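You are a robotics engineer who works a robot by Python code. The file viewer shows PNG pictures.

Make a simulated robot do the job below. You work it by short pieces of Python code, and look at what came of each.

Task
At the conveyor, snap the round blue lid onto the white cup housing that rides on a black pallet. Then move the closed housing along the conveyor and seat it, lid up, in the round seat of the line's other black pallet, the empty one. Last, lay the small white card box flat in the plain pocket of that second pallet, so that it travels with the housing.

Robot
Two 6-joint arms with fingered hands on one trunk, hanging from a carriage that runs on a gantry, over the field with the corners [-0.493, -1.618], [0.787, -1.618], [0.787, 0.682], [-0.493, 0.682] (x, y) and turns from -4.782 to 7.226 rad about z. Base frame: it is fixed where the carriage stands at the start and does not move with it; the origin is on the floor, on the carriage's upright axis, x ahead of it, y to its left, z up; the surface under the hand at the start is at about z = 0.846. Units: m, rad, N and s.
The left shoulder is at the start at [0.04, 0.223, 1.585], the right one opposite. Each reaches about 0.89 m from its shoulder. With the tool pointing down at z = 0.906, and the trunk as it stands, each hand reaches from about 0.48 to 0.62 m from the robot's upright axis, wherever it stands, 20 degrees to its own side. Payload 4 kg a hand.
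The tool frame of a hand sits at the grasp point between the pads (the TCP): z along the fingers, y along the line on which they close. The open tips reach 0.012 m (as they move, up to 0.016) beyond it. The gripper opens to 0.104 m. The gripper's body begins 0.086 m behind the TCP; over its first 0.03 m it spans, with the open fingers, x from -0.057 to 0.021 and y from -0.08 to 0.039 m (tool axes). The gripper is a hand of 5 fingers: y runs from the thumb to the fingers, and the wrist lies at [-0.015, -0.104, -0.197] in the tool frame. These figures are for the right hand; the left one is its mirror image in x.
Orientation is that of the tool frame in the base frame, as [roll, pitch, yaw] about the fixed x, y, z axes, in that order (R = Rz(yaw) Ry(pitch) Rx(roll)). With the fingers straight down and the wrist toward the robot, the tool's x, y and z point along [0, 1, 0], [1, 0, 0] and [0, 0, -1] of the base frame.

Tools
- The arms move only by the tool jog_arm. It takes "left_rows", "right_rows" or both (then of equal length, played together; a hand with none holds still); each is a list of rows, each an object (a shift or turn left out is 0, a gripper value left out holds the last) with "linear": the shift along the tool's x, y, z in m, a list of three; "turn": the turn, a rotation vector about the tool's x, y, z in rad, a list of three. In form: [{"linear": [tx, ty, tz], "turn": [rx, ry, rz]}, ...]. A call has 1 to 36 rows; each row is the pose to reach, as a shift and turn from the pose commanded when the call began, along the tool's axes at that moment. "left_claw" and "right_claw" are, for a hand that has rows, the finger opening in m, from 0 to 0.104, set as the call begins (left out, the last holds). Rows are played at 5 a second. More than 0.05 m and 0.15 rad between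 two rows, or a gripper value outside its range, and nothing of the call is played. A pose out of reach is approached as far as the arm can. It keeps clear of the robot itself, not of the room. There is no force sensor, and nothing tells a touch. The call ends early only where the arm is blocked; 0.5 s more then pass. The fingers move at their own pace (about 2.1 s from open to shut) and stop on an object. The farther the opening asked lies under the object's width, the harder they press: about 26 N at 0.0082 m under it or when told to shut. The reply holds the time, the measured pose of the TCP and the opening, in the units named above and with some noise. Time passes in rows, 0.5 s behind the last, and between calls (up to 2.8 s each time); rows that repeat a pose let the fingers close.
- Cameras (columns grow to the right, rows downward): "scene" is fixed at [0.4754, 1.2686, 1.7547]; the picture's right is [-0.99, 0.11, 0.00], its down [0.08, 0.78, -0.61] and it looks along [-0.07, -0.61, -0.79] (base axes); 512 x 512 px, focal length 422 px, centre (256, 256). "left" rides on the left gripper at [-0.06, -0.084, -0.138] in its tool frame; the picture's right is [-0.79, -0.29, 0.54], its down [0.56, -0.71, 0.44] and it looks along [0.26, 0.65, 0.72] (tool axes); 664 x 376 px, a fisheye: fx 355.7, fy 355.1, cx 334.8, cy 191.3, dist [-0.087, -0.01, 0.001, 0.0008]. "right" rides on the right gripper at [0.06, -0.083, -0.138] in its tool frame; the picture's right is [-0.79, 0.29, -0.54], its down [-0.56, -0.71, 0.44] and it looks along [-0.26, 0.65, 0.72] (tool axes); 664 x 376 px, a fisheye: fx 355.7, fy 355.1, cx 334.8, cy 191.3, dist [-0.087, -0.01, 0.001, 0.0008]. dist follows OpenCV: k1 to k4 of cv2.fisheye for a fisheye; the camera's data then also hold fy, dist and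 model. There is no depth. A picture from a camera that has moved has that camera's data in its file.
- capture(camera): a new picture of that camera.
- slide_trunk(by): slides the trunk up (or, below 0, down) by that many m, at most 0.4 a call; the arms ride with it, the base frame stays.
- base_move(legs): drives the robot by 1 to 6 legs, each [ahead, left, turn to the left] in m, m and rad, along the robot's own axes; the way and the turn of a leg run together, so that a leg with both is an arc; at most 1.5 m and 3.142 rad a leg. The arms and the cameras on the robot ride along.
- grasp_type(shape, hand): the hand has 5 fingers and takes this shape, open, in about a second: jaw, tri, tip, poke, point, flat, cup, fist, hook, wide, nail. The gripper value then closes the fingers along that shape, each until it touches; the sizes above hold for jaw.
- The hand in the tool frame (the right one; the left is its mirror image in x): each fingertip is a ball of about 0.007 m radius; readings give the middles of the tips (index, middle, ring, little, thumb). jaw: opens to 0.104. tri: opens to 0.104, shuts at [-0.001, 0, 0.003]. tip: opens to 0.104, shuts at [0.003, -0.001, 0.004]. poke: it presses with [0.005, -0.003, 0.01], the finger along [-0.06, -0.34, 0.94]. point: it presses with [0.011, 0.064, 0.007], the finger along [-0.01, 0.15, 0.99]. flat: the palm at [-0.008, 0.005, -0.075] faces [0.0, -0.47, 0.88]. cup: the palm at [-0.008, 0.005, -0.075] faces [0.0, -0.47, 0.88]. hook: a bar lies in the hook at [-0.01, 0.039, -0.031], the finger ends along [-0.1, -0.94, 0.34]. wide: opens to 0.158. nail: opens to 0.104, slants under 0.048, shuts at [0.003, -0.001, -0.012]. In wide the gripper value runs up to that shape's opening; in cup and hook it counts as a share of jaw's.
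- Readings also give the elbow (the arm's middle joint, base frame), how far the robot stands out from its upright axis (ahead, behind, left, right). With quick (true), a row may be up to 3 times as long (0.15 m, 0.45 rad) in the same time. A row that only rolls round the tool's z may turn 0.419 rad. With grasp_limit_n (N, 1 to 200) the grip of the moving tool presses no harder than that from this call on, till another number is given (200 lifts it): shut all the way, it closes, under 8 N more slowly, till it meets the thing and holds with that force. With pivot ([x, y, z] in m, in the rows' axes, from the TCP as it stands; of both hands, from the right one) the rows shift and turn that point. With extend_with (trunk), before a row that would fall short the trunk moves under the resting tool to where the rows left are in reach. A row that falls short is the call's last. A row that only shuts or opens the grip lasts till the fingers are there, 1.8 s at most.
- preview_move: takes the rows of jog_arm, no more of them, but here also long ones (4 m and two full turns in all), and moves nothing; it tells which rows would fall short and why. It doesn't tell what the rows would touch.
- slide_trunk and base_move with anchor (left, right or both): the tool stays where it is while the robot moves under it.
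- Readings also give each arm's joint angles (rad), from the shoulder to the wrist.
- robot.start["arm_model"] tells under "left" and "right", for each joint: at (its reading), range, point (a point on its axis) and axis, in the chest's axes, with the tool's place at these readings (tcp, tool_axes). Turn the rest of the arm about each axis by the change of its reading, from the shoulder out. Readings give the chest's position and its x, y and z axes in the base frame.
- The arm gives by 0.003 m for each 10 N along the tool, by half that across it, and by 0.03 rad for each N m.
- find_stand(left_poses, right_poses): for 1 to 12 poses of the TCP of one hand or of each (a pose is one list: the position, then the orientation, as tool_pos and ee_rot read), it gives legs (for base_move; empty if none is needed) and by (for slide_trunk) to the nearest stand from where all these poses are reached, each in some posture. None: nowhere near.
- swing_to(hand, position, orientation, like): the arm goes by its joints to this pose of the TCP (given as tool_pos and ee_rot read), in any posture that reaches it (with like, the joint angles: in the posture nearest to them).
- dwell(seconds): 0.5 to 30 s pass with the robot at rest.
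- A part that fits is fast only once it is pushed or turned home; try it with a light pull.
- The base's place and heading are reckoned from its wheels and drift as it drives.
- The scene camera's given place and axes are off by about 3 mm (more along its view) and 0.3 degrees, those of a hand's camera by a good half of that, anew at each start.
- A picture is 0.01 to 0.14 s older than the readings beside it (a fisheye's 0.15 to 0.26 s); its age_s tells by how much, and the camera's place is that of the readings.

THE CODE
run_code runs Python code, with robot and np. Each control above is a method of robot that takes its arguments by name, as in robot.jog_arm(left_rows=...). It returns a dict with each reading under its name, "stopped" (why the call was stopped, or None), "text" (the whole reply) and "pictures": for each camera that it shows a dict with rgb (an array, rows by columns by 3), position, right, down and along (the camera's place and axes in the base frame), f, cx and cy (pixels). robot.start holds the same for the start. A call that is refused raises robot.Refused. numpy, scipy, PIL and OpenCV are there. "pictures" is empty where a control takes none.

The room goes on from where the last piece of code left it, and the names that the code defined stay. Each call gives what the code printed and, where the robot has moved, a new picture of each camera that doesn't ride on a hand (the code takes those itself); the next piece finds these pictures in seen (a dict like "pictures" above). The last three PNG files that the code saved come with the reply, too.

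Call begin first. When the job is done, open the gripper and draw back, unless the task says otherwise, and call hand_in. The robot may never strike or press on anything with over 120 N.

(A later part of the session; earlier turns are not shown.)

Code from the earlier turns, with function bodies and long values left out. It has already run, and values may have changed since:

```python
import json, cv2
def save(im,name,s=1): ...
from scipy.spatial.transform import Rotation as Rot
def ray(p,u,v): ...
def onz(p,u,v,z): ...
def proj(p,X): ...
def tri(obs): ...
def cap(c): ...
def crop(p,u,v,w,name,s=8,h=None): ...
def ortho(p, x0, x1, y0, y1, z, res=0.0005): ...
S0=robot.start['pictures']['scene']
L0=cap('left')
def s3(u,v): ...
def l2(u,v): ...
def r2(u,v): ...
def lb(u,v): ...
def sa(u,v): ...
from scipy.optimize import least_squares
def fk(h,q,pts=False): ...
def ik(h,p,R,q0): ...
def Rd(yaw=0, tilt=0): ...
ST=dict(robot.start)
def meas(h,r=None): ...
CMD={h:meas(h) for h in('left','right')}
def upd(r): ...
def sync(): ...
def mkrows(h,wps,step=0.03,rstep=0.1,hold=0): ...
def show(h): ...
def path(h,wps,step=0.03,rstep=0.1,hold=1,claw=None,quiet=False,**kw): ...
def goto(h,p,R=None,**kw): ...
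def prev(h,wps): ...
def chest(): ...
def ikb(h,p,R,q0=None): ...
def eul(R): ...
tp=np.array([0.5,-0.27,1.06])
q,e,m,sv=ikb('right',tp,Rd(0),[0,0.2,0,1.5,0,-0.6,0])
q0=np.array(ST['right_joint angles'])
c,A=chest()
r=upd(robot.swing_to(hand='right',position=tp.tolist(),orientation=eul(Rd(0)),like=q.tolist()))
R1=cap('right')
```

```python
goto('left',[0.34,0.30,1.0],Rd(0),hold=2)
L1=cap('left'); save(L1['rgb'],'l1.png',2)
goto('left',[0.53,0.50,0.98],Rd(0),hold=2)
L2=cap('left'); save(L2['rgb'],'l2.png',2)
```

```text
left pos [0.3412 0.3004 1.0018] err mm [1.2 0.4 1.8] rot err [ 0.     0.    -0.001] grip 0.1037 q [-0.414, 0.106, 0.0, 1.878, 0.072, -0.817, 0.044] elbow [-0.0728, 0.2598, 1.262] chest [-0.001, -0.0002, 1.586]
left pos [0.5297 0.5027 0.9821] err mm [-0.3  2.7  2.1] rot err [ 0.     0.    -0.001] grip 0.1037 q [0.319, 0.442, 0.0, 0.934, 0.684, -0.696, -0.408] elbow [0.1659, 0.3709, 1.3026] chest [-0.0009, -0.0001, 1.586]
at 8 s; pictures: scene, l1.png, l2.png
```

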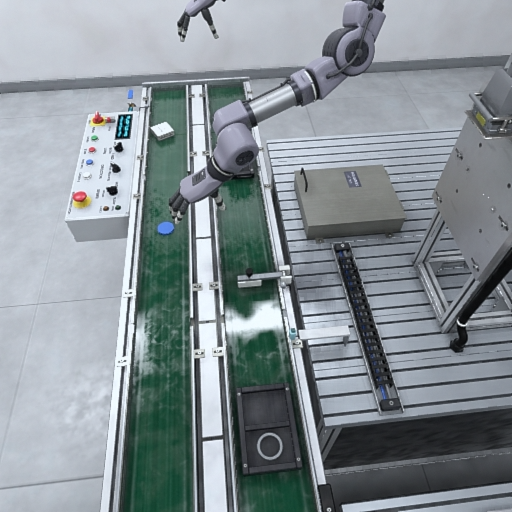

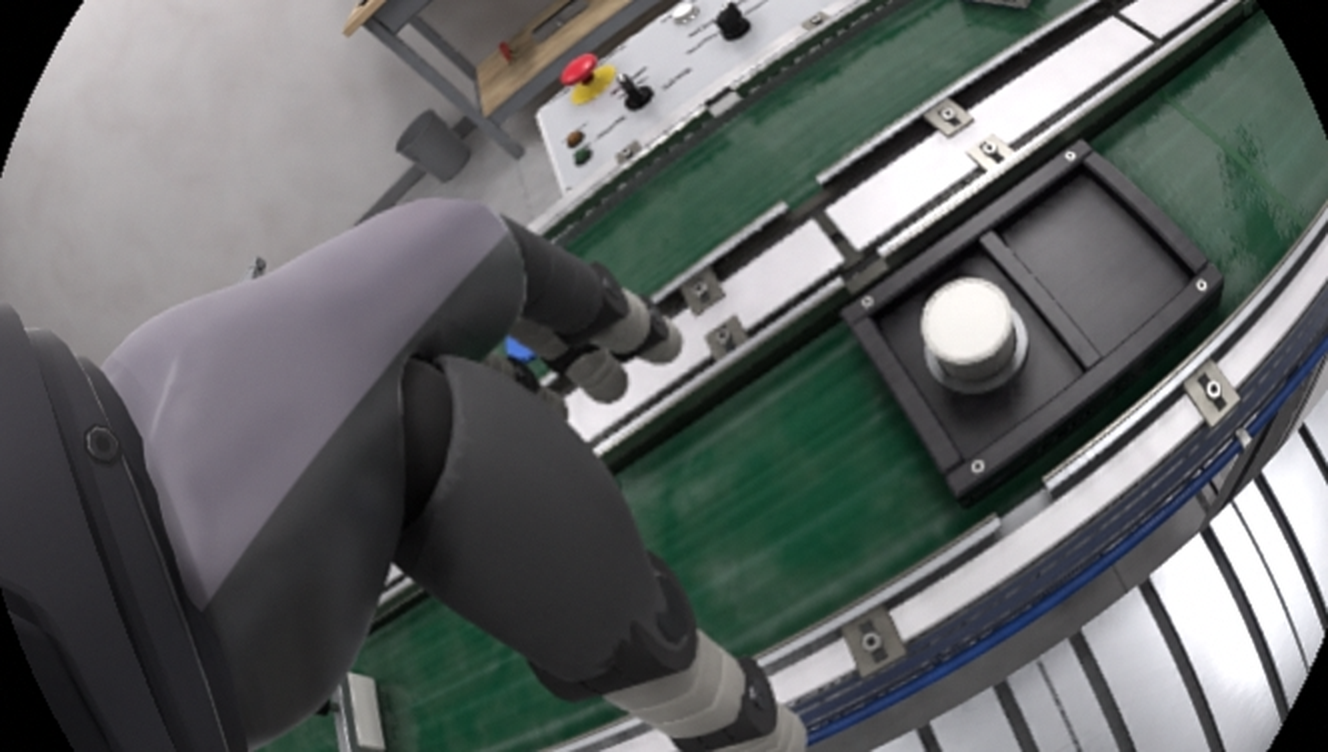

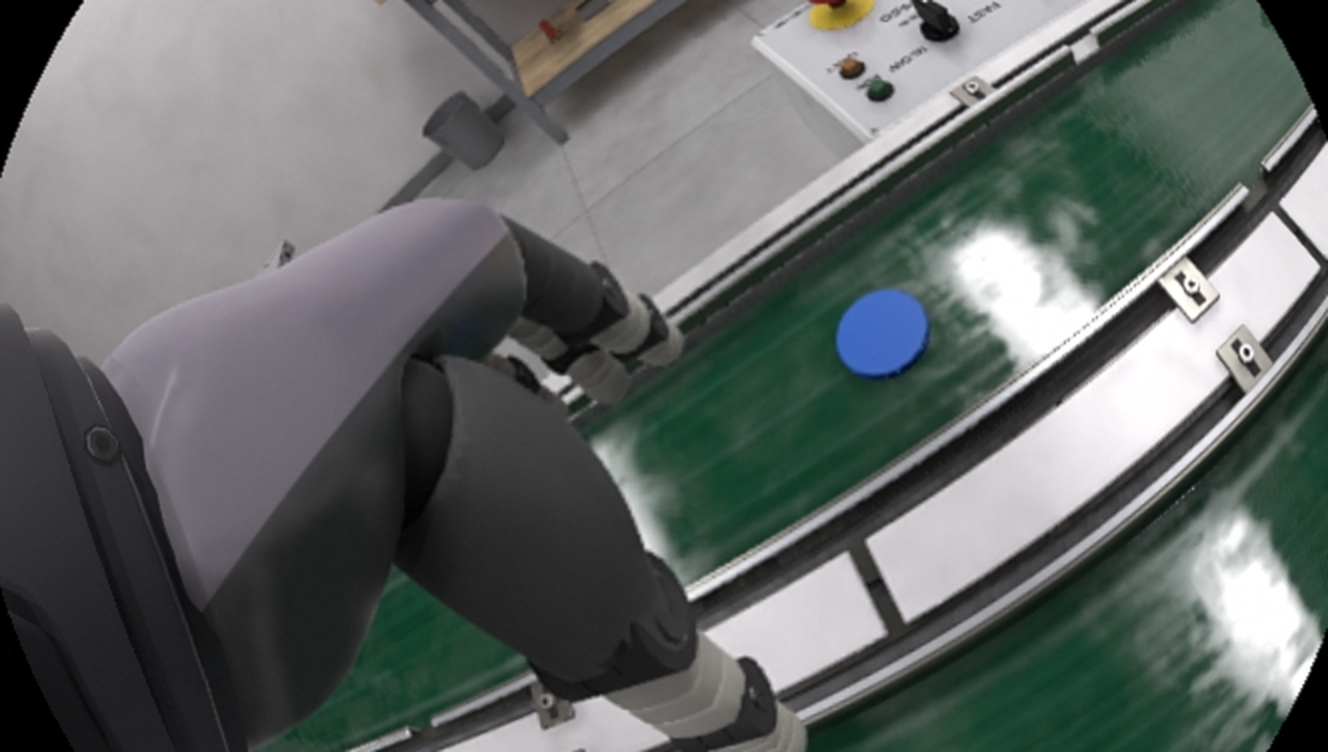

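```python
crop(L1,486,168,45,'a.png',12); crop(L2,441,167,35,'b.png',14)
print(tri([(S0,497/3-.33,684/3-.33),(L0,600/2-.25,216/2-.25),(L2,882/2-.25,331/2-.25)]))
print(tri([(L0,984/2-.25,150/2-.25),(L1,967/2-.25,321/2-.25),(S0,705/3-.33,482/3-.33)]))
```

```text
a.png origin 441 123 scale 12
b.png origin 406 132 scale 14
(array([0.6465, 0.4312, 0.8422]), [np.float64(0.00179072416210084), np.float64(0.0010384783575770919), np.float64(0.0011930254430177238)])
(array([0.4261, 0.1946, 0.8752]), [np.float64(0.0009645135210318683), np.float64(0.002337843127025923), np.float64(0.002055018934768363)])
at 8 s; pictures: a.png, b.png
```

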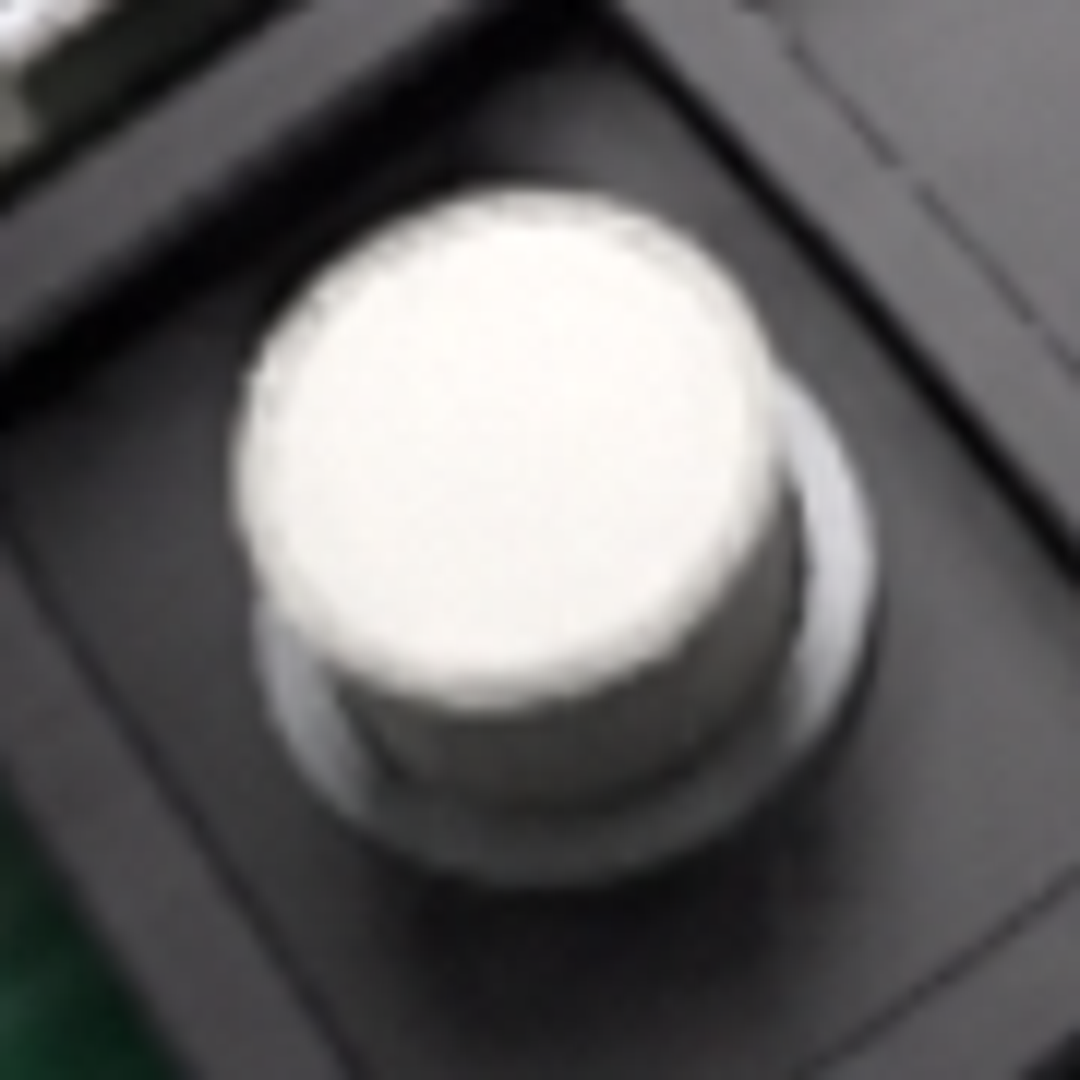

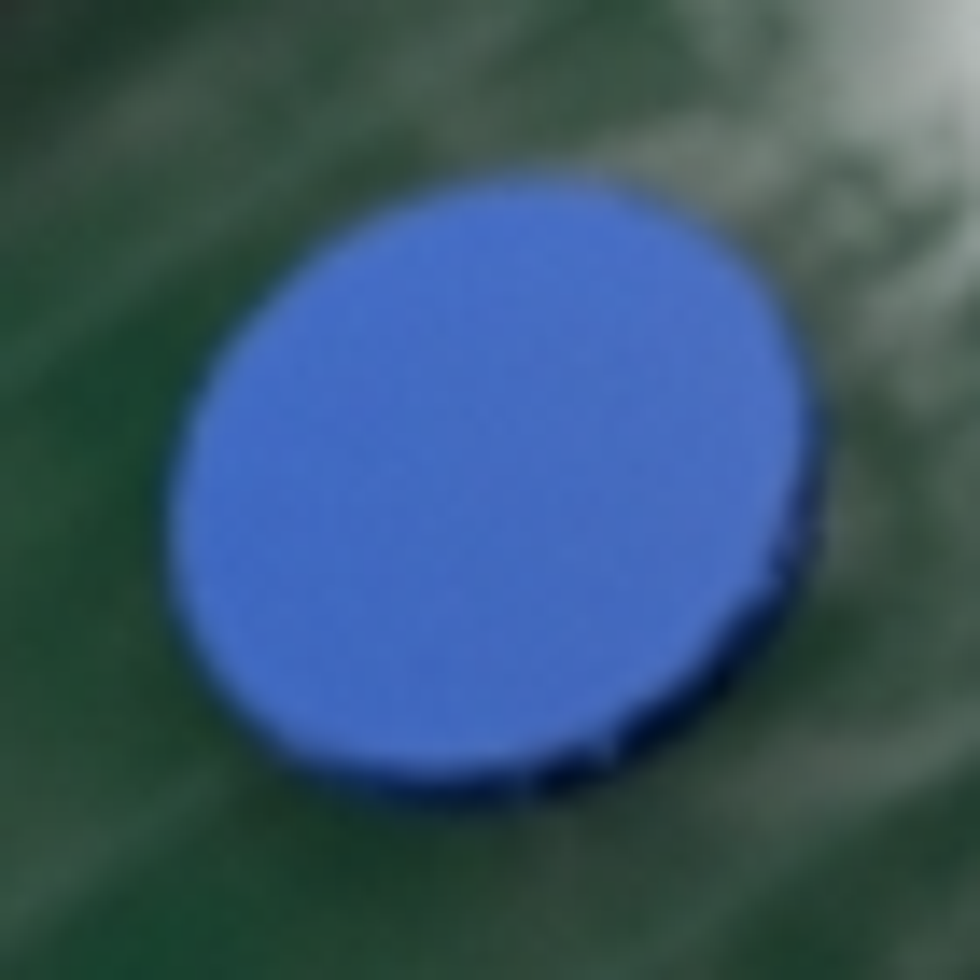

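```python
r=upd(robot.slide_trunk(by=-0.15,anchor='both')); show('left'); show('right')
r=upd(robot.base_move(legs=[[0.08,-0.06,0]])); sync(); print(r['text'])
```

```text
left pos [0.5294 0.5024 0.982 ] err mm [-0.6  2.4  2. ] rot err [ 0.     0.    -0.001] grip 0.1037 q [0.173, 0.627, 0.0, 1.511, 0.646, -1.049, -0.04] elbow [0.1139, 0.4255, 1.1656] chest [0.0006, 0.0007, 1.4364]
right pos [ 0.4997 -0.2699  1.0611] err mm [-0.3  0.1  1.1] rot err [-0.003 -0.005  0.003] grip 0.1038 q [0.166, -0.002, 0.0, 2.03, 0.0, -1.548, -0.005] elbow [0.1255, -0.2215, 1.1018] chest [0.0006, 0.0007, 1.4364]
time_s: 12.5
left_tool_pos: [0.6088, 0.441, 0.9801]
left_ee_rot: [3.142, 0.0, 1.57]
left_grip_width: 0.1037
left_shape: jaw
left_fingertips: [[-0.0108, 0.0579, 0.003], [0.0096, 0.0585, 0.0041], [0.031, 0.0591, -0.0002], [0.0552, 0.0546, -0.0185], [0.0006, -0.0586, 0.0027]]
left_joint angles: [0.171, 0.627, 0.0, 1.51, 0.646, -1.047, -0.042]
left_elbow: [0.1992, 0.3642, 1.1698]
right_tool_pos: [0.5807, -0.3304, 1.06]
right_ee_rot: [3.137, 0.003, 1.574]
right_grip_width: 0.1038
right_shape: jaw
right_fingertips: [[0.0113, 0.0582, 0.0028], [-0.0098, 0.059, 0.0047], [-0.0309, 0.0593, 0.0], [-0.0543, 0.0549, -0.018], [0.0002, -0.0587, 0.0015]]
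right_joint angles: [0.166, -0.002, 0.0, 2.028, 0.0, -1.545, -0.005]
right_elbow: [0.2064, -0.281, 1.1026]
trunk travel left (down, up): [-0.609, 0.191]
robot x, y, heading: [0.0787, -0.0621, -0.006]
stands out: [0.605, 0.094, 0.563, 0.333]
chest position: [0.08, -0.0598, 1.4365]
chest axes: [[1.0, -0.0001, 0.0003], [0.0001, 1.0, -0.0002], [-0.0003, 0.0002, 1.0]]
at 12 s; pictures: scene
```

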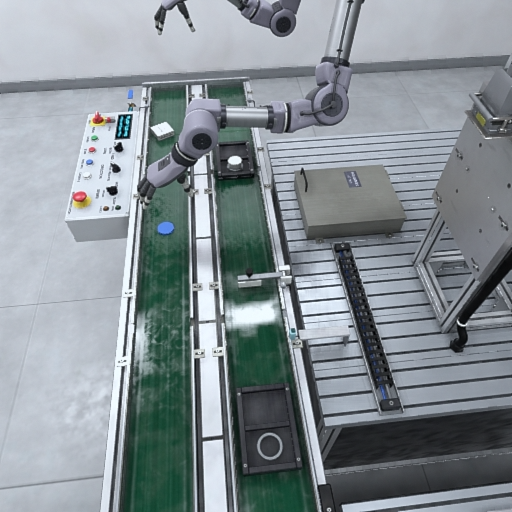

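```python
LID=np.array([0.6465,0.4312,0.842]); CUP=np.array([0.4261,0.1946,0.875])
def viewpose(T,yaw,off=(0.04,-0.06,-0.08),tilt=0):
    Rz=Rot.from_euler('z',yaw).as_matrix()@Rot.from_euler('y',-tilt).as_matrix()
    return np.array(T)-Rz@np.array(off),Rd(yaw,tilt)
cands=[('lid',LID,y,0) for y in(0,0.7,1.2,-0.5)]+[('cup',CUP,y,t) for y,t in((0,0),(-0.7,0),(-1.3,0),(0.5,0),(0,0.5),(-0.8,0.5))]
for n,T,y,t in cands:
    p,R=viewpose(T,y,tilt=t); q,e,m,sv=ikb('left',p,R); print(n,y,t,p,q.round(2),round(e,4),round(m,2),round(sv,3))
```

```text
lid 0 0 [0.6065 0.4912 0.922 ] [ 0.26  0.62  0.    1.19  0.77 -0.88 -0.28] 0.0 1.02 0.085
lid 0.7 0 [0.5773 0.4513 0.922 ] [ 0.11  0.43  0.    1.42  0.   -1.04  0.76] 0.0 0.83 0.135
lid 1.2 0 [0.5761 0.4157 0.922 ] [ 0.21  0.25  0.    1.34 -0.36 -1.31  1.23] 0.0 0.65 0.13
lid -0.5 0 [0.6402 0.503  0.922 ] [ 0.83  0.6   0.    0.36  1.05 -1.05 -1.33] 0.0056 0.32 0.0
cup 0 0 [0.3861 0.2546 0.955 ] [-0.58  0.27  0.    2.27  0.11 -1.04  0.2 ] 0.0 0.24 0.085
cup -0.7 0 [0.4342 0.2663 0.955 ] [-0.39  0.65  0.    2.13  0.85 -1.04 -0.43] 0.0 0.38 0.084
cup -1.3 0 [0.4732 0.2492 0.955 ] [-0.04  0.53  0.    1.89  1.13 -1.51 -1.08] 0.0 0.5 0.106
cup 0.5 0 [0.3622 0.2281 0.955 ] [-0.57 -0.18  0.    2.25 -0.42 -1.08  0.44] 0.0 0.22 0.101
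cup 0 0.5 [0.3526 0.2546 0.926 ] [-0.82  0.19  0.    1.99 -0.29 -0.08  0.45] 0.0248 0.34 0.0
cup -0.8 0.5 [0.418  0.2891 0.926 ] [-0.52  0.94  0.    1.76  2.28 -0.58 -1.67] 0.0 0.59 0.057
at 12 s; pictures: none, as the robot has not moved
```

```python
VIEWS=[]
def shot(h='left',tag=''):
    upd(robot.dwell(seconds=0.5))
    p=cap(h); p['tool']=meas(h); p['cmd']=CMD[h]; p['q']=list(ST[h+'_joint angles']); p['chest']=chest(); p['tag']=tag; p['h']=h
    VIEWS.append(p); return p
def sheet(ps,name,cols=2,s=1):
    ims=[p['rgb'] if isinstance(p,dict) else p for p in ps]
    while len(ims)%cols: ims.append(np.zeros_like(ims[0]))
    save(np.vstack([np.hstack(ims[i:i+cols]) for i in range(0,len(ims),cols)]),name,s)
A=[]
for y in (0,0.7,1.2):
    p,R=viewpose(LID,y); goto('left',p,R,quiet=True); A.append(shot(tag='lid')); show('left')
p,R=viewpose(LID,0,(0.09,-0.06,-0.08)); goto('left',p,R,quiet=True); A.append(shot(tag='lid')); show('left')
goto('left',[0.52,0.42,0.97],quiet=True)
B=[]
for y,off in ((0.5,(0.04,-0.06,-0.08)),(0,(0.04,-0.06,-0.08)),(-0.7,(0.04,-0.06,-0.08)),(-1.3,(0.04,-0.06,-0.08)),(-0.7,(0.1,-0.06,-0.06)),(0,(0.0,-0.06,-0.12))):
    p,R=viewpose(CUP,y,off); goto('left',p,R,quiet=True); B.append(shot(tag='cup')); show('left')
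sheet(A,'a.png'); sheet(B,'b.png')
```

```text
left pos [0.6078 0.4905 0.922 ] err mm [ 1.3 -0.7  0. ] rot err [ 0.     0.    -0.001] grip 0.1037 q [0.253, 0.621, 0.0, 1.196, 0.766, -0.887, -0.279] elbow [0.2196, 0.363, 1.1749] chest [0.0801, -0.0599, 1.4365]
left pos [0.5784 0.4518 0.9234] err mm [1.1 0.5 1.4] rot err [ 0.004 -0.001  0.001] grip 0.1037 q [0.108, 0.431, 0.0, 1.426, -0.003, -1.044, 0.761] elbow [0.1839, 0.307, 1.1304] chest [0.0801, -0.0599, 1.4365]
left pos [0.5777 0.4145 0.9236] err mm [ 1.6 -1.2  1.6] rot err [-0.002 -0.001  0.   ] grip 0.1037 q [0.209, 0.25, 0.0, 1.349, -0.36, -1.314, 1.229] elbow [0.222, 0.2476, 1.1163] chest [0.0801, -0.0599, 1.4365]
left pos [0.5567 0.4915 0.924 ] err mm [0.2 0.3 2. ] rot err [ 0.001 -0.006  0.003] grip 0.1037 q [0.028, 0.719, 0.0, 1.403, 0.81, -0.829, -0.143] elbow [0.1597, 0.3912, 1.1767] chest [0.0801, -0.0599, 1.4365]
left pos [0.364  0.2293 0.9559] err mm [1.8 1.2 0.9] rot err [ 0.002 -0.005 -0.007] grip 0.1037 q [-0.569, -0.175, 0.0, 2.251, -0.407, -1.075, 0.438] elbow [-0.0371, 0.1029, 1.1342] chest [0.0801, -0.06, 1.4365]
left pos [0.3875 0.2547 0.9552] err mm [1.4 0.1 0.2] rot err [-0.002  0.001 -0.005] grip 0.1037 q [-0.574, 0.283, 0.0, 2.271, 0.113, -1.038, 0.204] elbow [-0.0365, 0.2563, 1.1431] chest [0.0801, -0.0599, 1.4365]
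left pos [0.4359 0.2671 0.9567] err mm [1.7 0.8 1.7] rot err [ 0.003 -0.004 -0.003] grip 0.1037 q [-0.38, 0.651, 0.0, 2.129, 0.853, -1.049, -0.436] elbow [0.0499, 0.3714, 1.1722] chest [0.0801, -0.0599, 1.4365]
left pos [0.4739 0.2485 0.9555] err mm [ 0.7 -0.7  0.5] rot err [-0.001 -0.    -0.002] grip 0.1037 q [-0.037, 0.536, 0.0, 1.887, 1.133, -1.511, -1.084] elbow [0.1429, 0.34, 1.1414] chest [0.0801, -0.0599, 1.4365]
left pos [0.389  0.3053 0.9362] err mm [0.7 0.4 1.2] rot err [-0.001  0.    -0.007] grip 0.1037 q [-0.614, 0.894, 0.0, 2.108, 0.972, -0.724, -0.419] elbow [0.0219, 0.4291, 1.2432] chest [0.0801, -0.0599, 1.4365]
left pos [0.4269 0.2554 0.9959] err mm [0.8 0.8 0.9] rot err [-0.002  0.002  0.   ] grip 0.1037 q [-0.422, 0.297, 0.0, 2.316, 0.152, -1.234, 0.213] elbow [0.011, 0.2609, 1.1231] chest [0.0801, -0.0599, 1.4365]
at 38 s; pictures: scene, a.png, b.png
```

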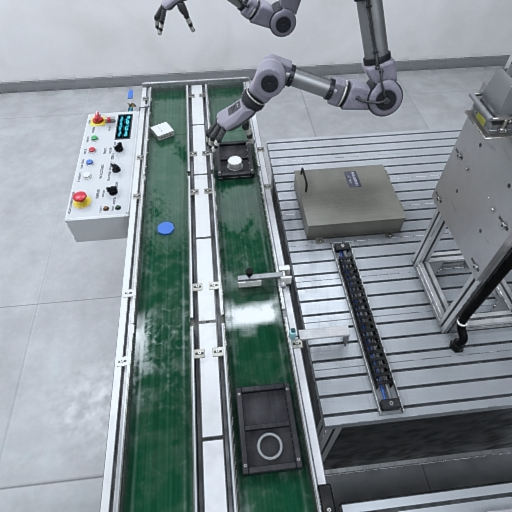

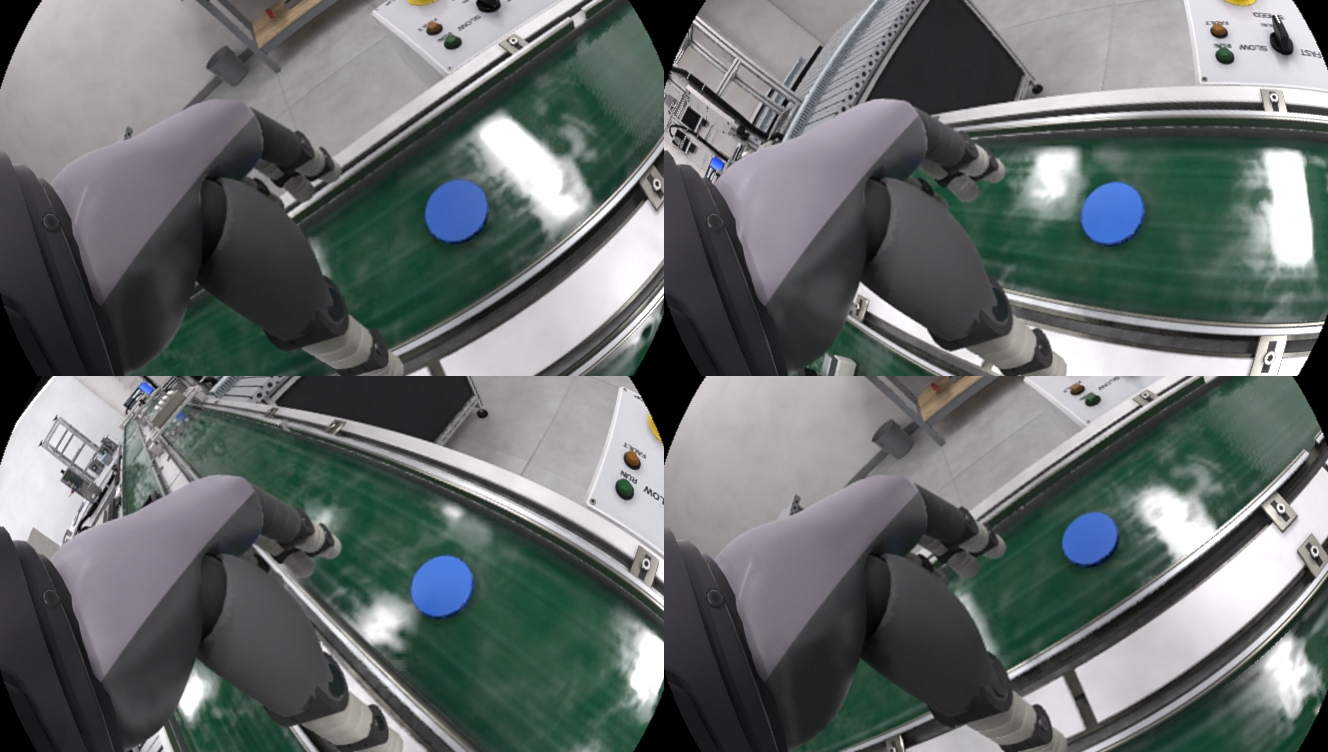

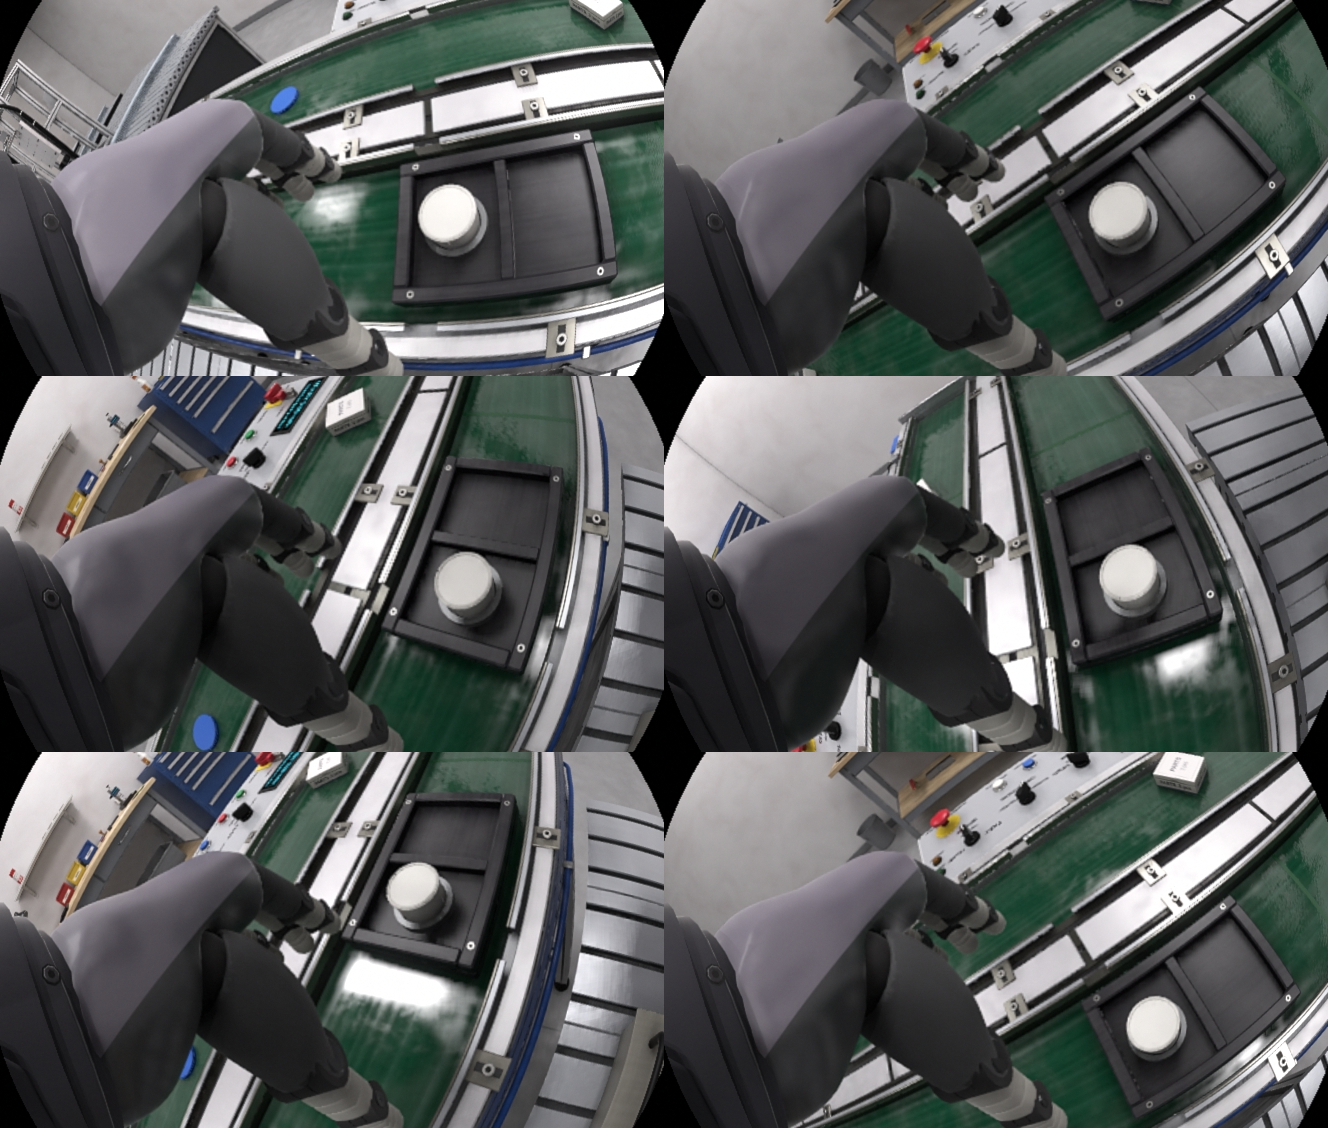

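```python
from scipy.ndimage import map_coordinates
def blob(p,uv,r=6):
    g=p['rgb'].astype(float).mean(2); u,v=uv
    for it in range(4):
        u0,v0=int(round(u)),int(round(v))
        if u0-r<0 or v0-r<0 or u0+r>=g.shape[1] or v0+r>=g.shape[0]: return None
        c=g[v0-r:v0+r+1,u0-r:u0+r+1]; bg=np.median(c); 
        yy,xx=np.mgrid[-r:r+1,-r:r+1]
        w=np.clip((c-bg-0.25*(c.max()-bg))/(0.2*(c.max()-bg)+1e-6),0,1)*(xx**2+yy**2<=r*r)
        from scipy.ndimage import binary_fill_holes
        w=np.maximum(w,(binary_fill_holes(w>0.5)&~(w>0.5)).astype(float))
        u=u0+(w*xx).sum()/w.sum(); v=v0+(w*yy).sum()/w.sum()
    return np.array([u,v])
SC=np.array([[0.4805,0.080,0.857],[0.480,0.2255,0.857],[0.3756,0.2245,0.857],[0.376,0.079,0.857]])
OB=[]
for i,p in enumerate(B):
    for j,X in enumerate(SC):
        uv=proj(p,X); b=blob(p,uv)
        if b is not None: OB.append((i,j,b)); print(i,j,uv.round(1),(b-uv).round(1))
def camT(p):
    return np.array(p['position']),np.stack([p['right'],p['down'],p['along']],1)
# nominal mount
for p in B[:3]:
    t,R=p['tool']; c,C=camT(p); print(R.T@(c-t),(R.T@C).T.ravel())
```

```text
0 0 [582.8 129. ] [-6.4  7.2]
0 1 [423.3 160.6] [-8.2  6. ]
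0 2 [421.3 283.5] [-0.7  9.1]
0 3 [610.1 256. ] [ 1.7 -6.4]
1 0 [529.6  92.5] [-1.9  4.3]
1 1 [399.6 186.9] [-3.4  4.6]
1 2 [458.2 291.6] [-3.5 10.7]
1 3 [607.5 174.1] [ 1.6 -2.7]
2 0 [443.4  90.5] [4.5 1. ]
2 1 [388.6 233.3] [4.3 1.8]
code13:13: RuntimeWarning: invalid value encountered in scalar divide
  u=u0+(w*xx).sum()/w.sum(); v=v0+(w*yy).sum()/w.sum()
Traceback (most recent call last):
  File "code13", line 19, in <module>
    uv=proj(p,X); b=blob(p,uv)
                    ~~~~^^^^^^
  File "code13", line 6, in blob
    u0,v0=int(round(u)),int(round(v))
              ~~~~~^^^
ValueError: cannot convert float NaN to integer
at 38 s; pictures: none, as the robot has not moved
```

```python
seed={0:[(576,136),(415,167),(410,294),(600,271)],1:[(528,97),(396,191),(454,302),(608,185)],
      2:[(448,91),(393,235),(521,272),(556,103)],3:[(388,125),(411,267),(546,218),(484,84)],
      4:[(412,51),(353,171),(471,193),(507,50)],5:[(563,155),(433,246),(484,352),(624,246)]}
OB=[]
for i,p in enumerate(B):
    for j in range(4):
        b=blob(p,seed[i][j],5); OB.append((i,j,b)); print(i,j,b.round(1),(b-seed[i][j]).round(1))
for j in range(4):
    X,res=tri([(B[i],*b) for i,jj,b in OB if jj==j]); print(X,np.array(res)*1000)
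for p in B[:4]:
    t,R=p['tool']; c,C=camT(p) if 'camT' in globals() else (np.array(p['position']),np.stack([p['right'],p['down'],p['along']],1)); print(R.T@(c-t),(R.T@C).T.ravel())
```

```text
0 0 [576.4 136.2] [0.4 0.2]
0 1 [415.  166.6] [ 0.  -0.4]
0 2 [409.7 294.1] [-0.3  0.1]
0 3 [600.  270.7] [-0.  -0.3]
1 0 [527.7  96.8] [-0.3 -0.2]
1 1 [396.2 191.6] [0.2 0.6]
1 2 [454.7 302.3] [0.7 0.3]
1 3 [607.5 184.6] [-0.5 -0.4]
2 0 [447.8  91.4] [-0.2  0.4]
2 1 [393.  234.9] [ 0.  -0.1]
2 2 [520.6 271.5] [-0.4 -0.5]
2 3 [555.6 102.3] [-0.4 -0.7]
3 0 [383.6 124.4] [-4.4 -0.6]
3 1 [411.2 266.6] [ 0.2 -0.4]
3 2 [545.8 217.7] [-0.2 -0.3]
3 3 [483.6  81.1] [-0.4 -2.9]
4 0 [407.8  49.5] [-4.2 -1.5]
4 1 [352.4 170.1] [-0.6 -0.9]
4 2 [470.3 193.2] [-0.7  0.2]
4 3 [506.5  50.8] [-0.5  0.8]
5 0 [558.4 154.1] [-4.6 -0.9]
5 1 [432.1 245.7] [-0.9 -0.3]
5 2 [485. 352.] [ 1. -0.]
5 3 [623.8 245.7] [-0.2 -0.3]
[0.4684 0.0904 0.8683] [0.8365 0.9937 0.2972 0.5761 0.5937 0.6491]
[0.4687 0.2285 0.8681] [0.4878 0.8614 0.4503 0.6172 0.803  0.8336]
[0.366  0.2287 0.8677] [0.2853 0.9778 0.5535 0.6457 0.5717 0.5143]
[0.3658 0.0904 0.8676] [0.643  0.9792 0.5636 0.472  0.7738 0.3725]
[-0.0598 -0.084  -0.1373] [-0.7892 -0.2882  0.5423  0.5575 -0.7066  0.4357  0.2576  0.6462  0.7184]
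[-0.0599 -0.0834 -0.1384] [-0.7879 -0.2865  0.5452  0.5583 -0.7058  0.436   0.2599  0.6478  0.7161]
[-0.0608 -0.0832 -0.1383] [-0.7882 -0.2889  0.5434  0.5583 -0.7072  0.4337  0.259   0.6453  0.7188]
[-0.0605 -0.0857 -0.1377] [-0.7875 -0.2879  0.545   0.5597 -0.7045  0.4364  0.2584  0.6487  0.7159]
at 38 s; pictures: none, as the robot has not moved
```

```python
def camT(p): return np.array(p['position']),np.stack([p['right'],p['down'],p['along']],1)
def withpose(p,c,C):
    q=dict(p); q['position']=c; q['right'],q['down'],q['along']=C[:,0],C[:,1],C[:,2]; return q
def orth(M):
    U,_,V=np.linalg.svd(M); return U@V
Mt=np.mean([p['tool'][1].T@(camT(p)[0]-p['tool'][0]) for p in A+B],0)
MR=orth(np.mean([p['tool'][1].T@camT(p)[1] for p in A+B],0))
print(Mt,MR)
def toolfrom(p,src):
    if src=='cam':
        c,C=camT(p); R=orth(C)@MR.T; return c-R@Mt,R
    if src=='tool': return p['tool']
    if src=='cmd': return p['cmd']
    if src=='fk':
        a,R=fk('left',p['q']); c,Aa=p['chest']; return c+Aa@a,orth(Aa@R)
for p in A+B:
    print([((toolfrom(p,s)[0]-p['cmd'][0])*1000).round(1) for s in('cam','tool','fk')],[(Rot.from_matrix(toolfrom(p,s)[1]@p['cmd'][1].T).as_rotvec()*1000).round(0) for s in('cam','tool','fk')])
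good=[o for o in OB if (o[0],o[1]) not in[(3,0),(3,3),(4,0),(5,0)]]
for src in('cam','tool','cmd','fk'):
    def f(x):
        X=x[6:].reshape(4,3); out=[]
        for i,j,b in good:
            t,R=toolfrom(B[i],src); c=t+R@(Mt+x[:3]); C=R@Rot.from_rotvec(x[3:6]).as_matrix()@MR
            out+=list((proj(withpose(B[i],c,C),X[j])-b)/0.8)
        return np.r_[out,x[:3]/0.002,x[3:6]/0.003]
    s=least_squares(f,np.r_[np.zeros(6),SC.ravel()],x_scale=0.001)
    print(src,'rms px',np.sqrt(np.mean(s.fun[:-6]**2))*.8,s.x[:6]*1000,s.x[6:].reshape(4,3).mean(0))
```

```text
[-0.06   -0.084  -0.1379] [[-0.7888  0.558   0.2577]
 [-0.2881 -0.706   0.6469]
 [ 0.543   0.436   0.7177]]
[array([ 0.7, -0.5,  1. ]), array([ 1.3, -0.7,  0. ]), array([ 0.1, -0.6,  1.6])] [array([-2., -1., -1.]), array([ 0.,  0., -1.]), array([ 0., -1., -1.])]
[array([1.5, 0.2, 0.7]), array([1.1, 0.5, 1.4]), array([ 0.4, -0.1,  1.3])] [array([ 2., -2., -1.]), array([ 4., -1.,  1.]), array([ 3., -1., -1.])]
[array([1.6, 0.6, 1.2]), array([ 1.6, -1.2,  1.6]), array([0.1, 0.5, 1.9])] [array([ 0., -3., -1.]), array([-2., -1.,  0.]), array([ 2., -2.,  1.])]
[array([-0.5,  0.9,  1.6]), array([0.2, 0.3, 2. ]), array([-0.2, -0.6,  1.3])] [array([ 1., -2.,  3.]), array([ 1., -6.,  3.]), array([-1., -2.,  5.])]
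[array([1.6, 1.3, 0.3]), array([1.8, 1.2, 0.9]), array([1.2, 1.1, 0.7])] [array([ 1., -5., -6.]), array([ 2., -5., -7.]), array([-0., -3., -5.])]
[array([2.2, 0.6, 1. ]), array([1.4, 0.1, 0.2]), array([1.8, 1.4, 1.3])] [array([ 0., -1., -4.]), array([-2.,  1., -5.]), array([ 2., -3., -5.])]
[array([1.7, 0.1, 2. ]), array([1.7, 0.8, 1.7]), array([2.6, 0.4, 1.9])] [array([ 6., -3., -2.]), array([ 3., -4., -3.]), array([ 4., -3., -3.])]
[array([0. , 0.5, 0.6]), array([ 0.7, -0.7,  0.5]), array([0.4, 0.5, 0.8])] [array([-2., -3., -3.]), array([-1., -0., -2.]), array([-2.,  2., -1.])]
[array([0.9, 0.2, 0.7]), array([0.7, 0.4, 1.2]), array([1. , 0.5, 1.2])] [array([-2.,  1., -4.]), array([-1.,  0., -7.]), array([-3.,  0., -3.])]
[array([0.3, 0. , 1.3]), array([0.8, 0.8, 0.9]), array([0.8, 0.2, 1.3])] [array([-2.,  2.,  0.]), array([-2.,  2.,  0.]), array([-2.,  1.,  0.])]
cam rms px 0.5300584680315329 [ 0.1064 -1.6277  0.1748  0.798  -0.1538  0.384 ] [0.4168 0.1591 0.8651]
tool rms px 0.5129591798495524 [-0.019  -2.1361 -0.0962  0.9955 -1.552  -1.2128] [0.4169 0.1585 0.864 ]
cmd rms px 0.7096536868443291 [-0.2336 -1.5149 -0.      1.6086 -0.9809  0.7977] [0.4158 0.158  0.8634]
fk rms px 0.5538037247832549 [-0.5088 -1.5361 -0.0141  2.4222 -0.0254  0.8404] [0.4169 0.1585 0.8645]
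at 38 s; pictures: none, as the robot has not moved
```

```python
def avgtool(p):
    T=[toolfrom(p,s) for s in('cam','tool','fk')]
    return np.mean([t[0] for t in T],0),orth(np.mean([t[1] for t in T],0))
MX=np.zeros(6)
def cal(p,x=None):
    x=MX if x is None else x
    if 'avg' not in p: p['avg']=avgtool(p)
    t,R=p['avg']; return withpose(p,t+R@(Mt+x[:3]),R@Rot.from_rotvec(x[3:6]).as_matrix()@MR)
def circ(c,r,th,n=None):
    if n is None: e1,e2=np.array([1.,0,0]),np.array([0,1.,0])
    else:
        n=n/np.linalg.norm(n); e1=np.array([1.,0,0])-n[0]*n; e1/=np.linalg.norm(e1); e2=np.cross(n,e1)
    return np.array(c)+r*(np.cos(th)[:,None]*e1+np.sin(th)[:,None]*e2)
def edges(p,ch,c,r,th,w=4,sign=-1,minc=5,n=None):
    a=proj(p,circ(c,r,th,n)); t=proj(p,circ(c,r,th+0.01,n))-a; t/=np.linalg.norm(t,axis=1)[:,None]
    nn=np.stack([t[:,1],-t[:,0]],1); cc=proj(p,c); nn*=np.sign(((a-cc)*nn).sum(1))[:,None]
    s=np.arange(-w,w+.01,0.25); out=[]
    for k in range(len(th)):
        pr=np.mean([map_coordinates(ch,[a[k,1]+s*nn[k,1]+d*t[k,1],a[k,0]+s*nn[k,0]+d*t[k,0]],order=3,mode='nearest',prefilter=False) for d in(-1,0,1)],0)
        g=sign*np.gradient(pr,s); i=g.argmax()
        if 0<i<len(s)-1 and g[i]>minc:
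            d=0.5*(g[i-1]-g[i+1])/(g[i-1]-2*g[i]+g[i+1]); out.append(a[k]+(s[i]+d*0.25)*nn[k])
    return np.array(out)
def raysv(p,uv): return np.array([ray(p,*q) for q in uv])
def cres(p,uv,c,r):
    D=raysv(p,uv); o=p['position']; P=o+D*((c[2]-o[2])/D[:,2])[:,None]
    return np.linalg.norm(P[:,:2]-c[:2],axis=1)-r
TH=np.linspace(0,2*np.pi,48,endpoint=False)
def blue(p): return p['rgb'][...,2].astype(float)-0.5*p['rgb'][...,0]
def gray(p): return p['rgb'].astype(float).mean(2)
def bluec(p):
    im=p['rgb'].astype(int); m=((im[...,2]-im[...,0]>60)&(im[...,2]-im[...,1]>40)).astype(np.uint8)
    n,l,st,ce=cv2.connectedComponentsWithStats(m); i=1+st[1:,4].argmax(); return ce[i]
X,res=tri([(cal(p),*bluec(p)) for p in A]); print(X,res)
LE=[edges(cal(p),blue(p),X,0.024,TH,w=5) for p in A]
seedc=[(445,211),(452,210),(463,204),(464,198),(413,135),(488,274)]
Xc,res=tri([(cal(p),*s) for p,s in zip(B,seedc)]); print(Xc,res)
CE=[edges(cal(p),gray(p),Xc,0.022,TH,w=5) for p in B]
def f(x):
    X=x[6:18].reshape(4,3); out=[]; cb=[cal(p,x[:6]) for p in B]; ca=[cal(p,x[:6]) for p in A]
    for i,j,b in good: out+=list((proj(cb[i],X[j])-b)/0.6)
    for p,e in zip(cb,CE): out+=list(cres(p,e,x[18:21],x[21])/0.002)
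    for p,e in zip(ca,LE): out+=list(cres(p,e,x[22:25],x[25])/0.002)
    return np.r_[out,x[:3]/0.0017,x[3:6]/0.003]
s=least_squares(f,np.r_[np.zeros(6),SC.ravel(),Xc,.022,X,.024],x_scale=0.001,loss='soft_l1',max_nfev=20)
print(s.x[:6]*1000,s.x[6:18].reshape(4,3),'cup',s.x[18:22],'lid',s.x[22:26])
MX=s.x[:6].copy(); CUP=s.x[18:21].copy(); RC=s.x[21]; LID=s.x[22:25].copy(); RL=s.x[25]
def draw(p,curves,cen,w=50,s=6,pts=None):
    u,v=proj(p,cen); u0=int(np.clip(u-w,0,p['rgb'].shape[1]-2*w)); v0=int(np.clip(v-w,0,p['rgb'].shape[0]-2*w))
    im=cv2.resize(p['rgb'][v0:v0+2*w,u0:u0+2*w],None,fx=s,fy=s,interpolation=cv2.INTER_CUBIC)
    for k,C in enumerate(curves):
        for q in (proj(p,C)-[u0,v0]+.5)*s-.5: cv2.circle(im,(int(round(q[0])),int(round(q[1]))),2,[(255,0,0),(255,255,0),(0,255,255),(255,0,255)][k%4],-1)
    if pts is not None:
        for q in (pts-[u0,v0]+.5)*s-.5: cv2.circle(im,(int(round(q[0])),int(round(q[1]))),2,(0,255,0),-1)
    return im
sheet([draw(cal(p),[circ(CUP,RC,TH)],CUP,55,5) for p in B],'b.png',3)
sheet([draw(cal(p),[circ(LID,RL,TH),circ(LID-[0,0,.005],RL,TH)],LID,42,8) for p in A],'a.png',2)
```

```text
[0.6377 0.4323 0.8469] [np.float64(0.00044201279336270597), np.float64(8.645560960031319e-05), np.float64(0.00036960721324417567), np.float64(0.00042420826023142715)]
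[0.4171 0.1991 0.884 ] [np.float64(0.0006697070278832912), np.float64(0.00116382733024358), np.float64(0.0010239840553236974), np.float64(0.0003610570957003655), np.float64(0.0014342192160467274), np.float64(0.0009122740671536806)]
[ 0.2039 -1.6823  0.1184  1.2582 -1.0007  0.4621] [[0.4693 0.0884 0.8643]
 [0.469  0.2289 0.8649]
 [0.365  0.2291 0.8646]
 [0.3646 0.0891 0.8647]] cup [0.4171 0.198  0.8814 0.0214] lid [0.6376 0.4322 0.846  0.0231]
at 38 s; pictures: b.png, a.png
```

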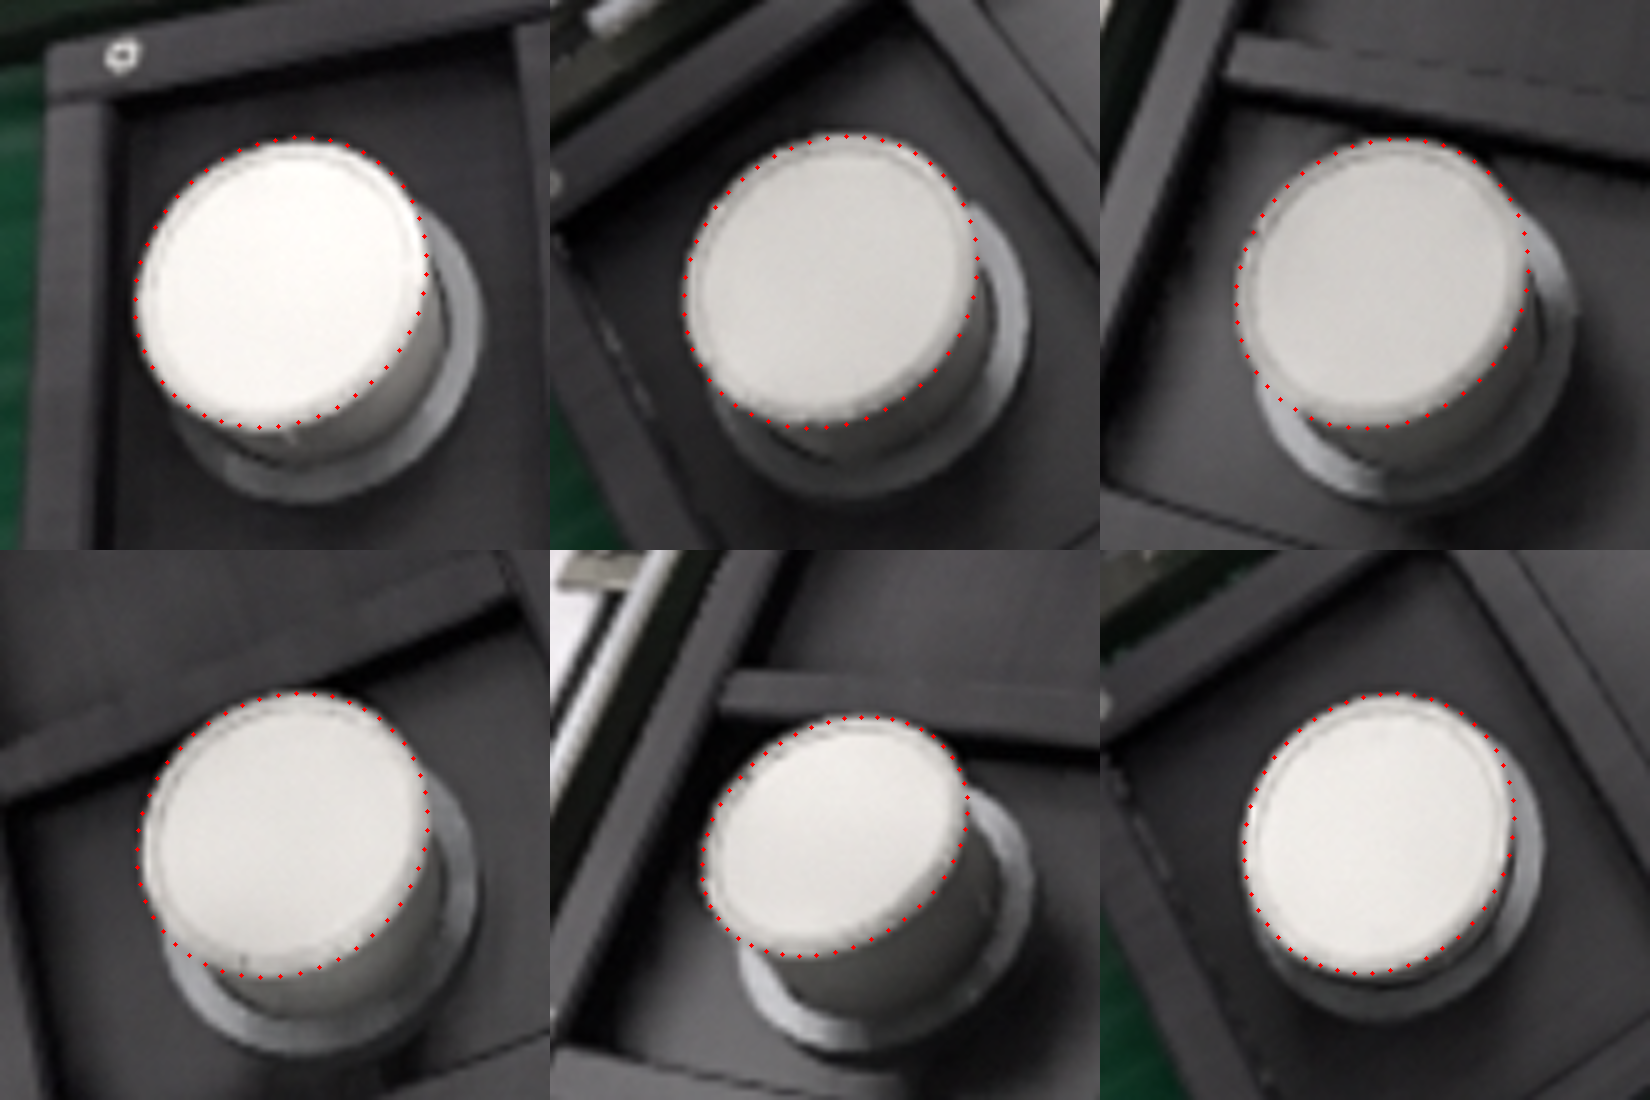

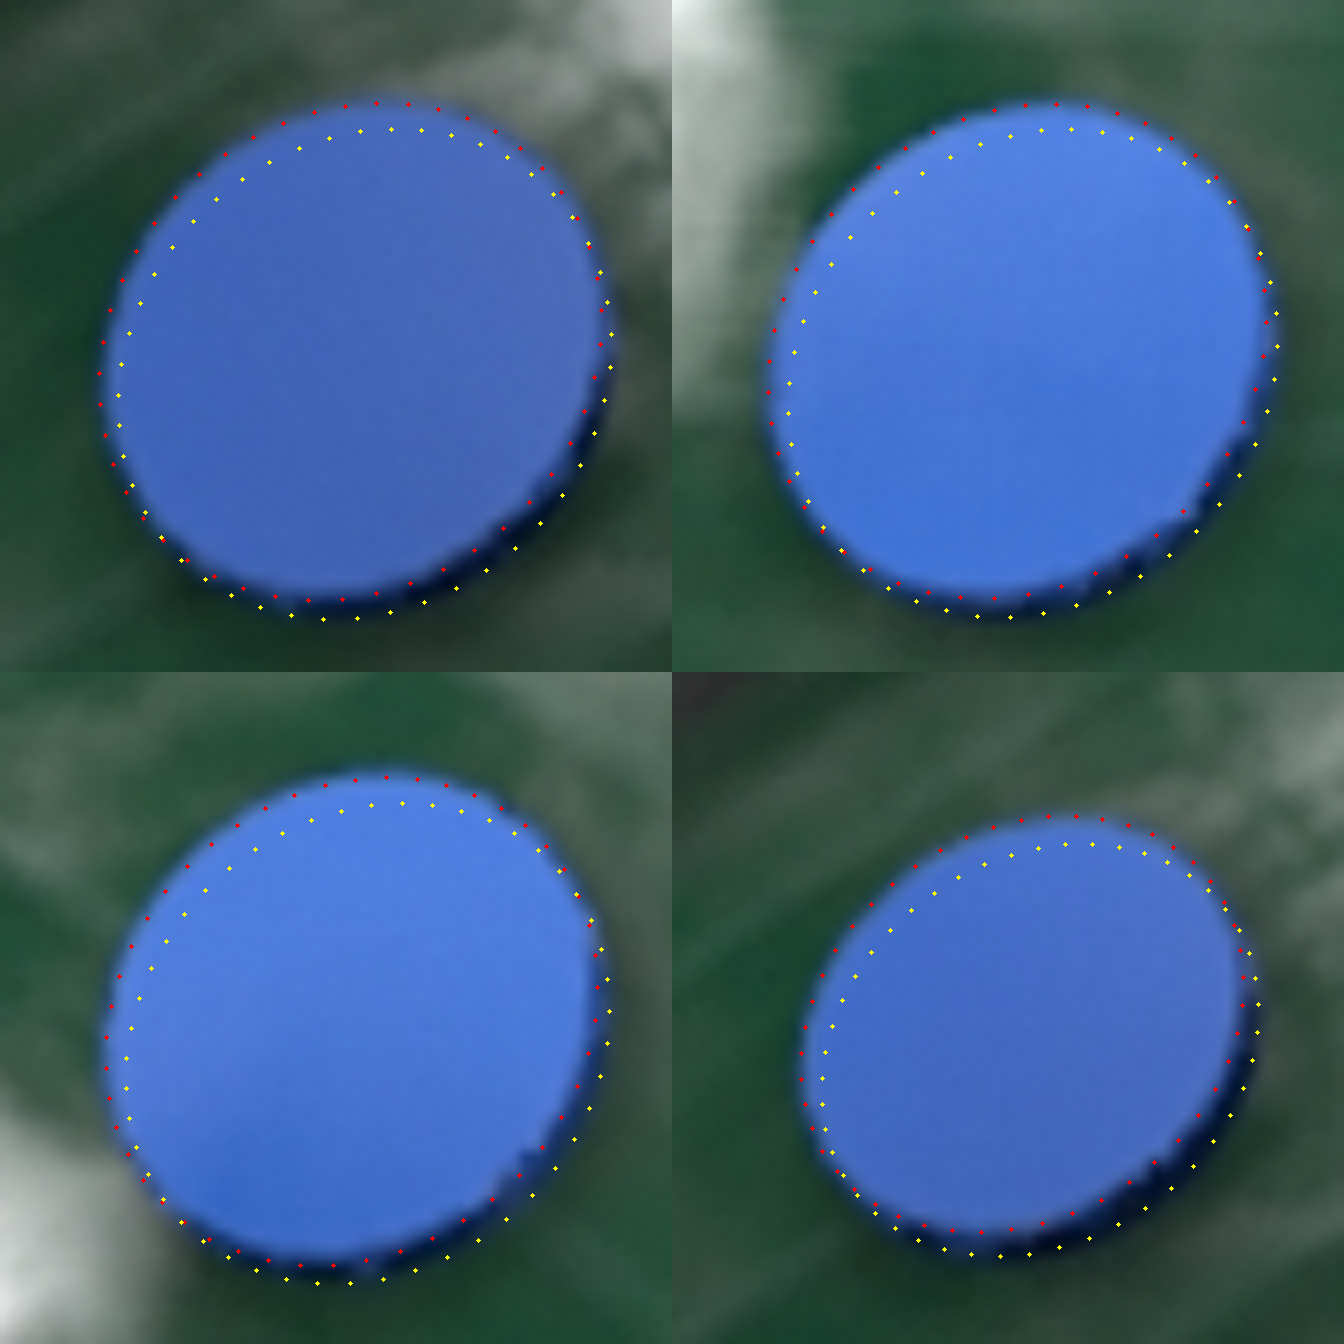

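```python
goto('left',[0.60,0.43,0.94],Rd(0.3),quiet=True)
upd(robot.grasp_type(shape='tri',hand='left')); print(ST['left_fingertips'],ST['left_grip_width'])
def claw(h,w,n=3,**kw):
    r=upd(robot.jog_arm(**{h+'_rows':[dict(linear=[0,0,0])]*n,h+'_claw':w},**kw)); return r
for w in (0.066,0.056,0.046,0.038):
    claw('left',w); print(w,ST['left_grip_width'],np.array(ST['left_fingertips']).tolist())
    if w==0.046: T1=shot(); save(T1['rgb'],'a.png',2)
```

```text
[[-0.0108, 0.0579, 0.003], [0.0096, 0.0585, 0.0041], [0.0263, -0.0072, -0.0518], [0.042, -0.0112, -0.0564], [0.0006, -0.0586, 0.0027]] 0.1038
0.066 0.0671 [[-0.0092, 0.0407, 0.004], [0.0104, 0.0405, 0.0041], [0.0251, -0.0075, -0.0542], [0.0413, -0.0096, -0.062], [0.0002, -0.0408, 0.0032]]
0.056 0.0565 [[-0.0087, 0.0349, 0.0043], [0.01, 0.0349, 0.0044], [0.0251, -0.0075, -0.0542], [0.0418, -0.0097, -0.0611], [0.0004, -0.0358, 0.0029]]
0.046 0.0453 [[-0.0084, 0.0297, 0.0045], [0.0097, 0.0296, 0.0038], [0.0262, -0.0067, -0.0559], [0.0417, -0.0106, -0.0623], [-0.0007, -0.0306, 0.0032]]
0.038 0.0373 [[-0.0079, 0.0259, 0.0038], [0.0105, 0.0261, 0.004], [0.0258, -0.0064, -0.0546], [0.0417, -0.0106, -0.0623], [0.0001, -0.0277, 0.0036]]
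at 47 s; pictures: scene, a.png
```

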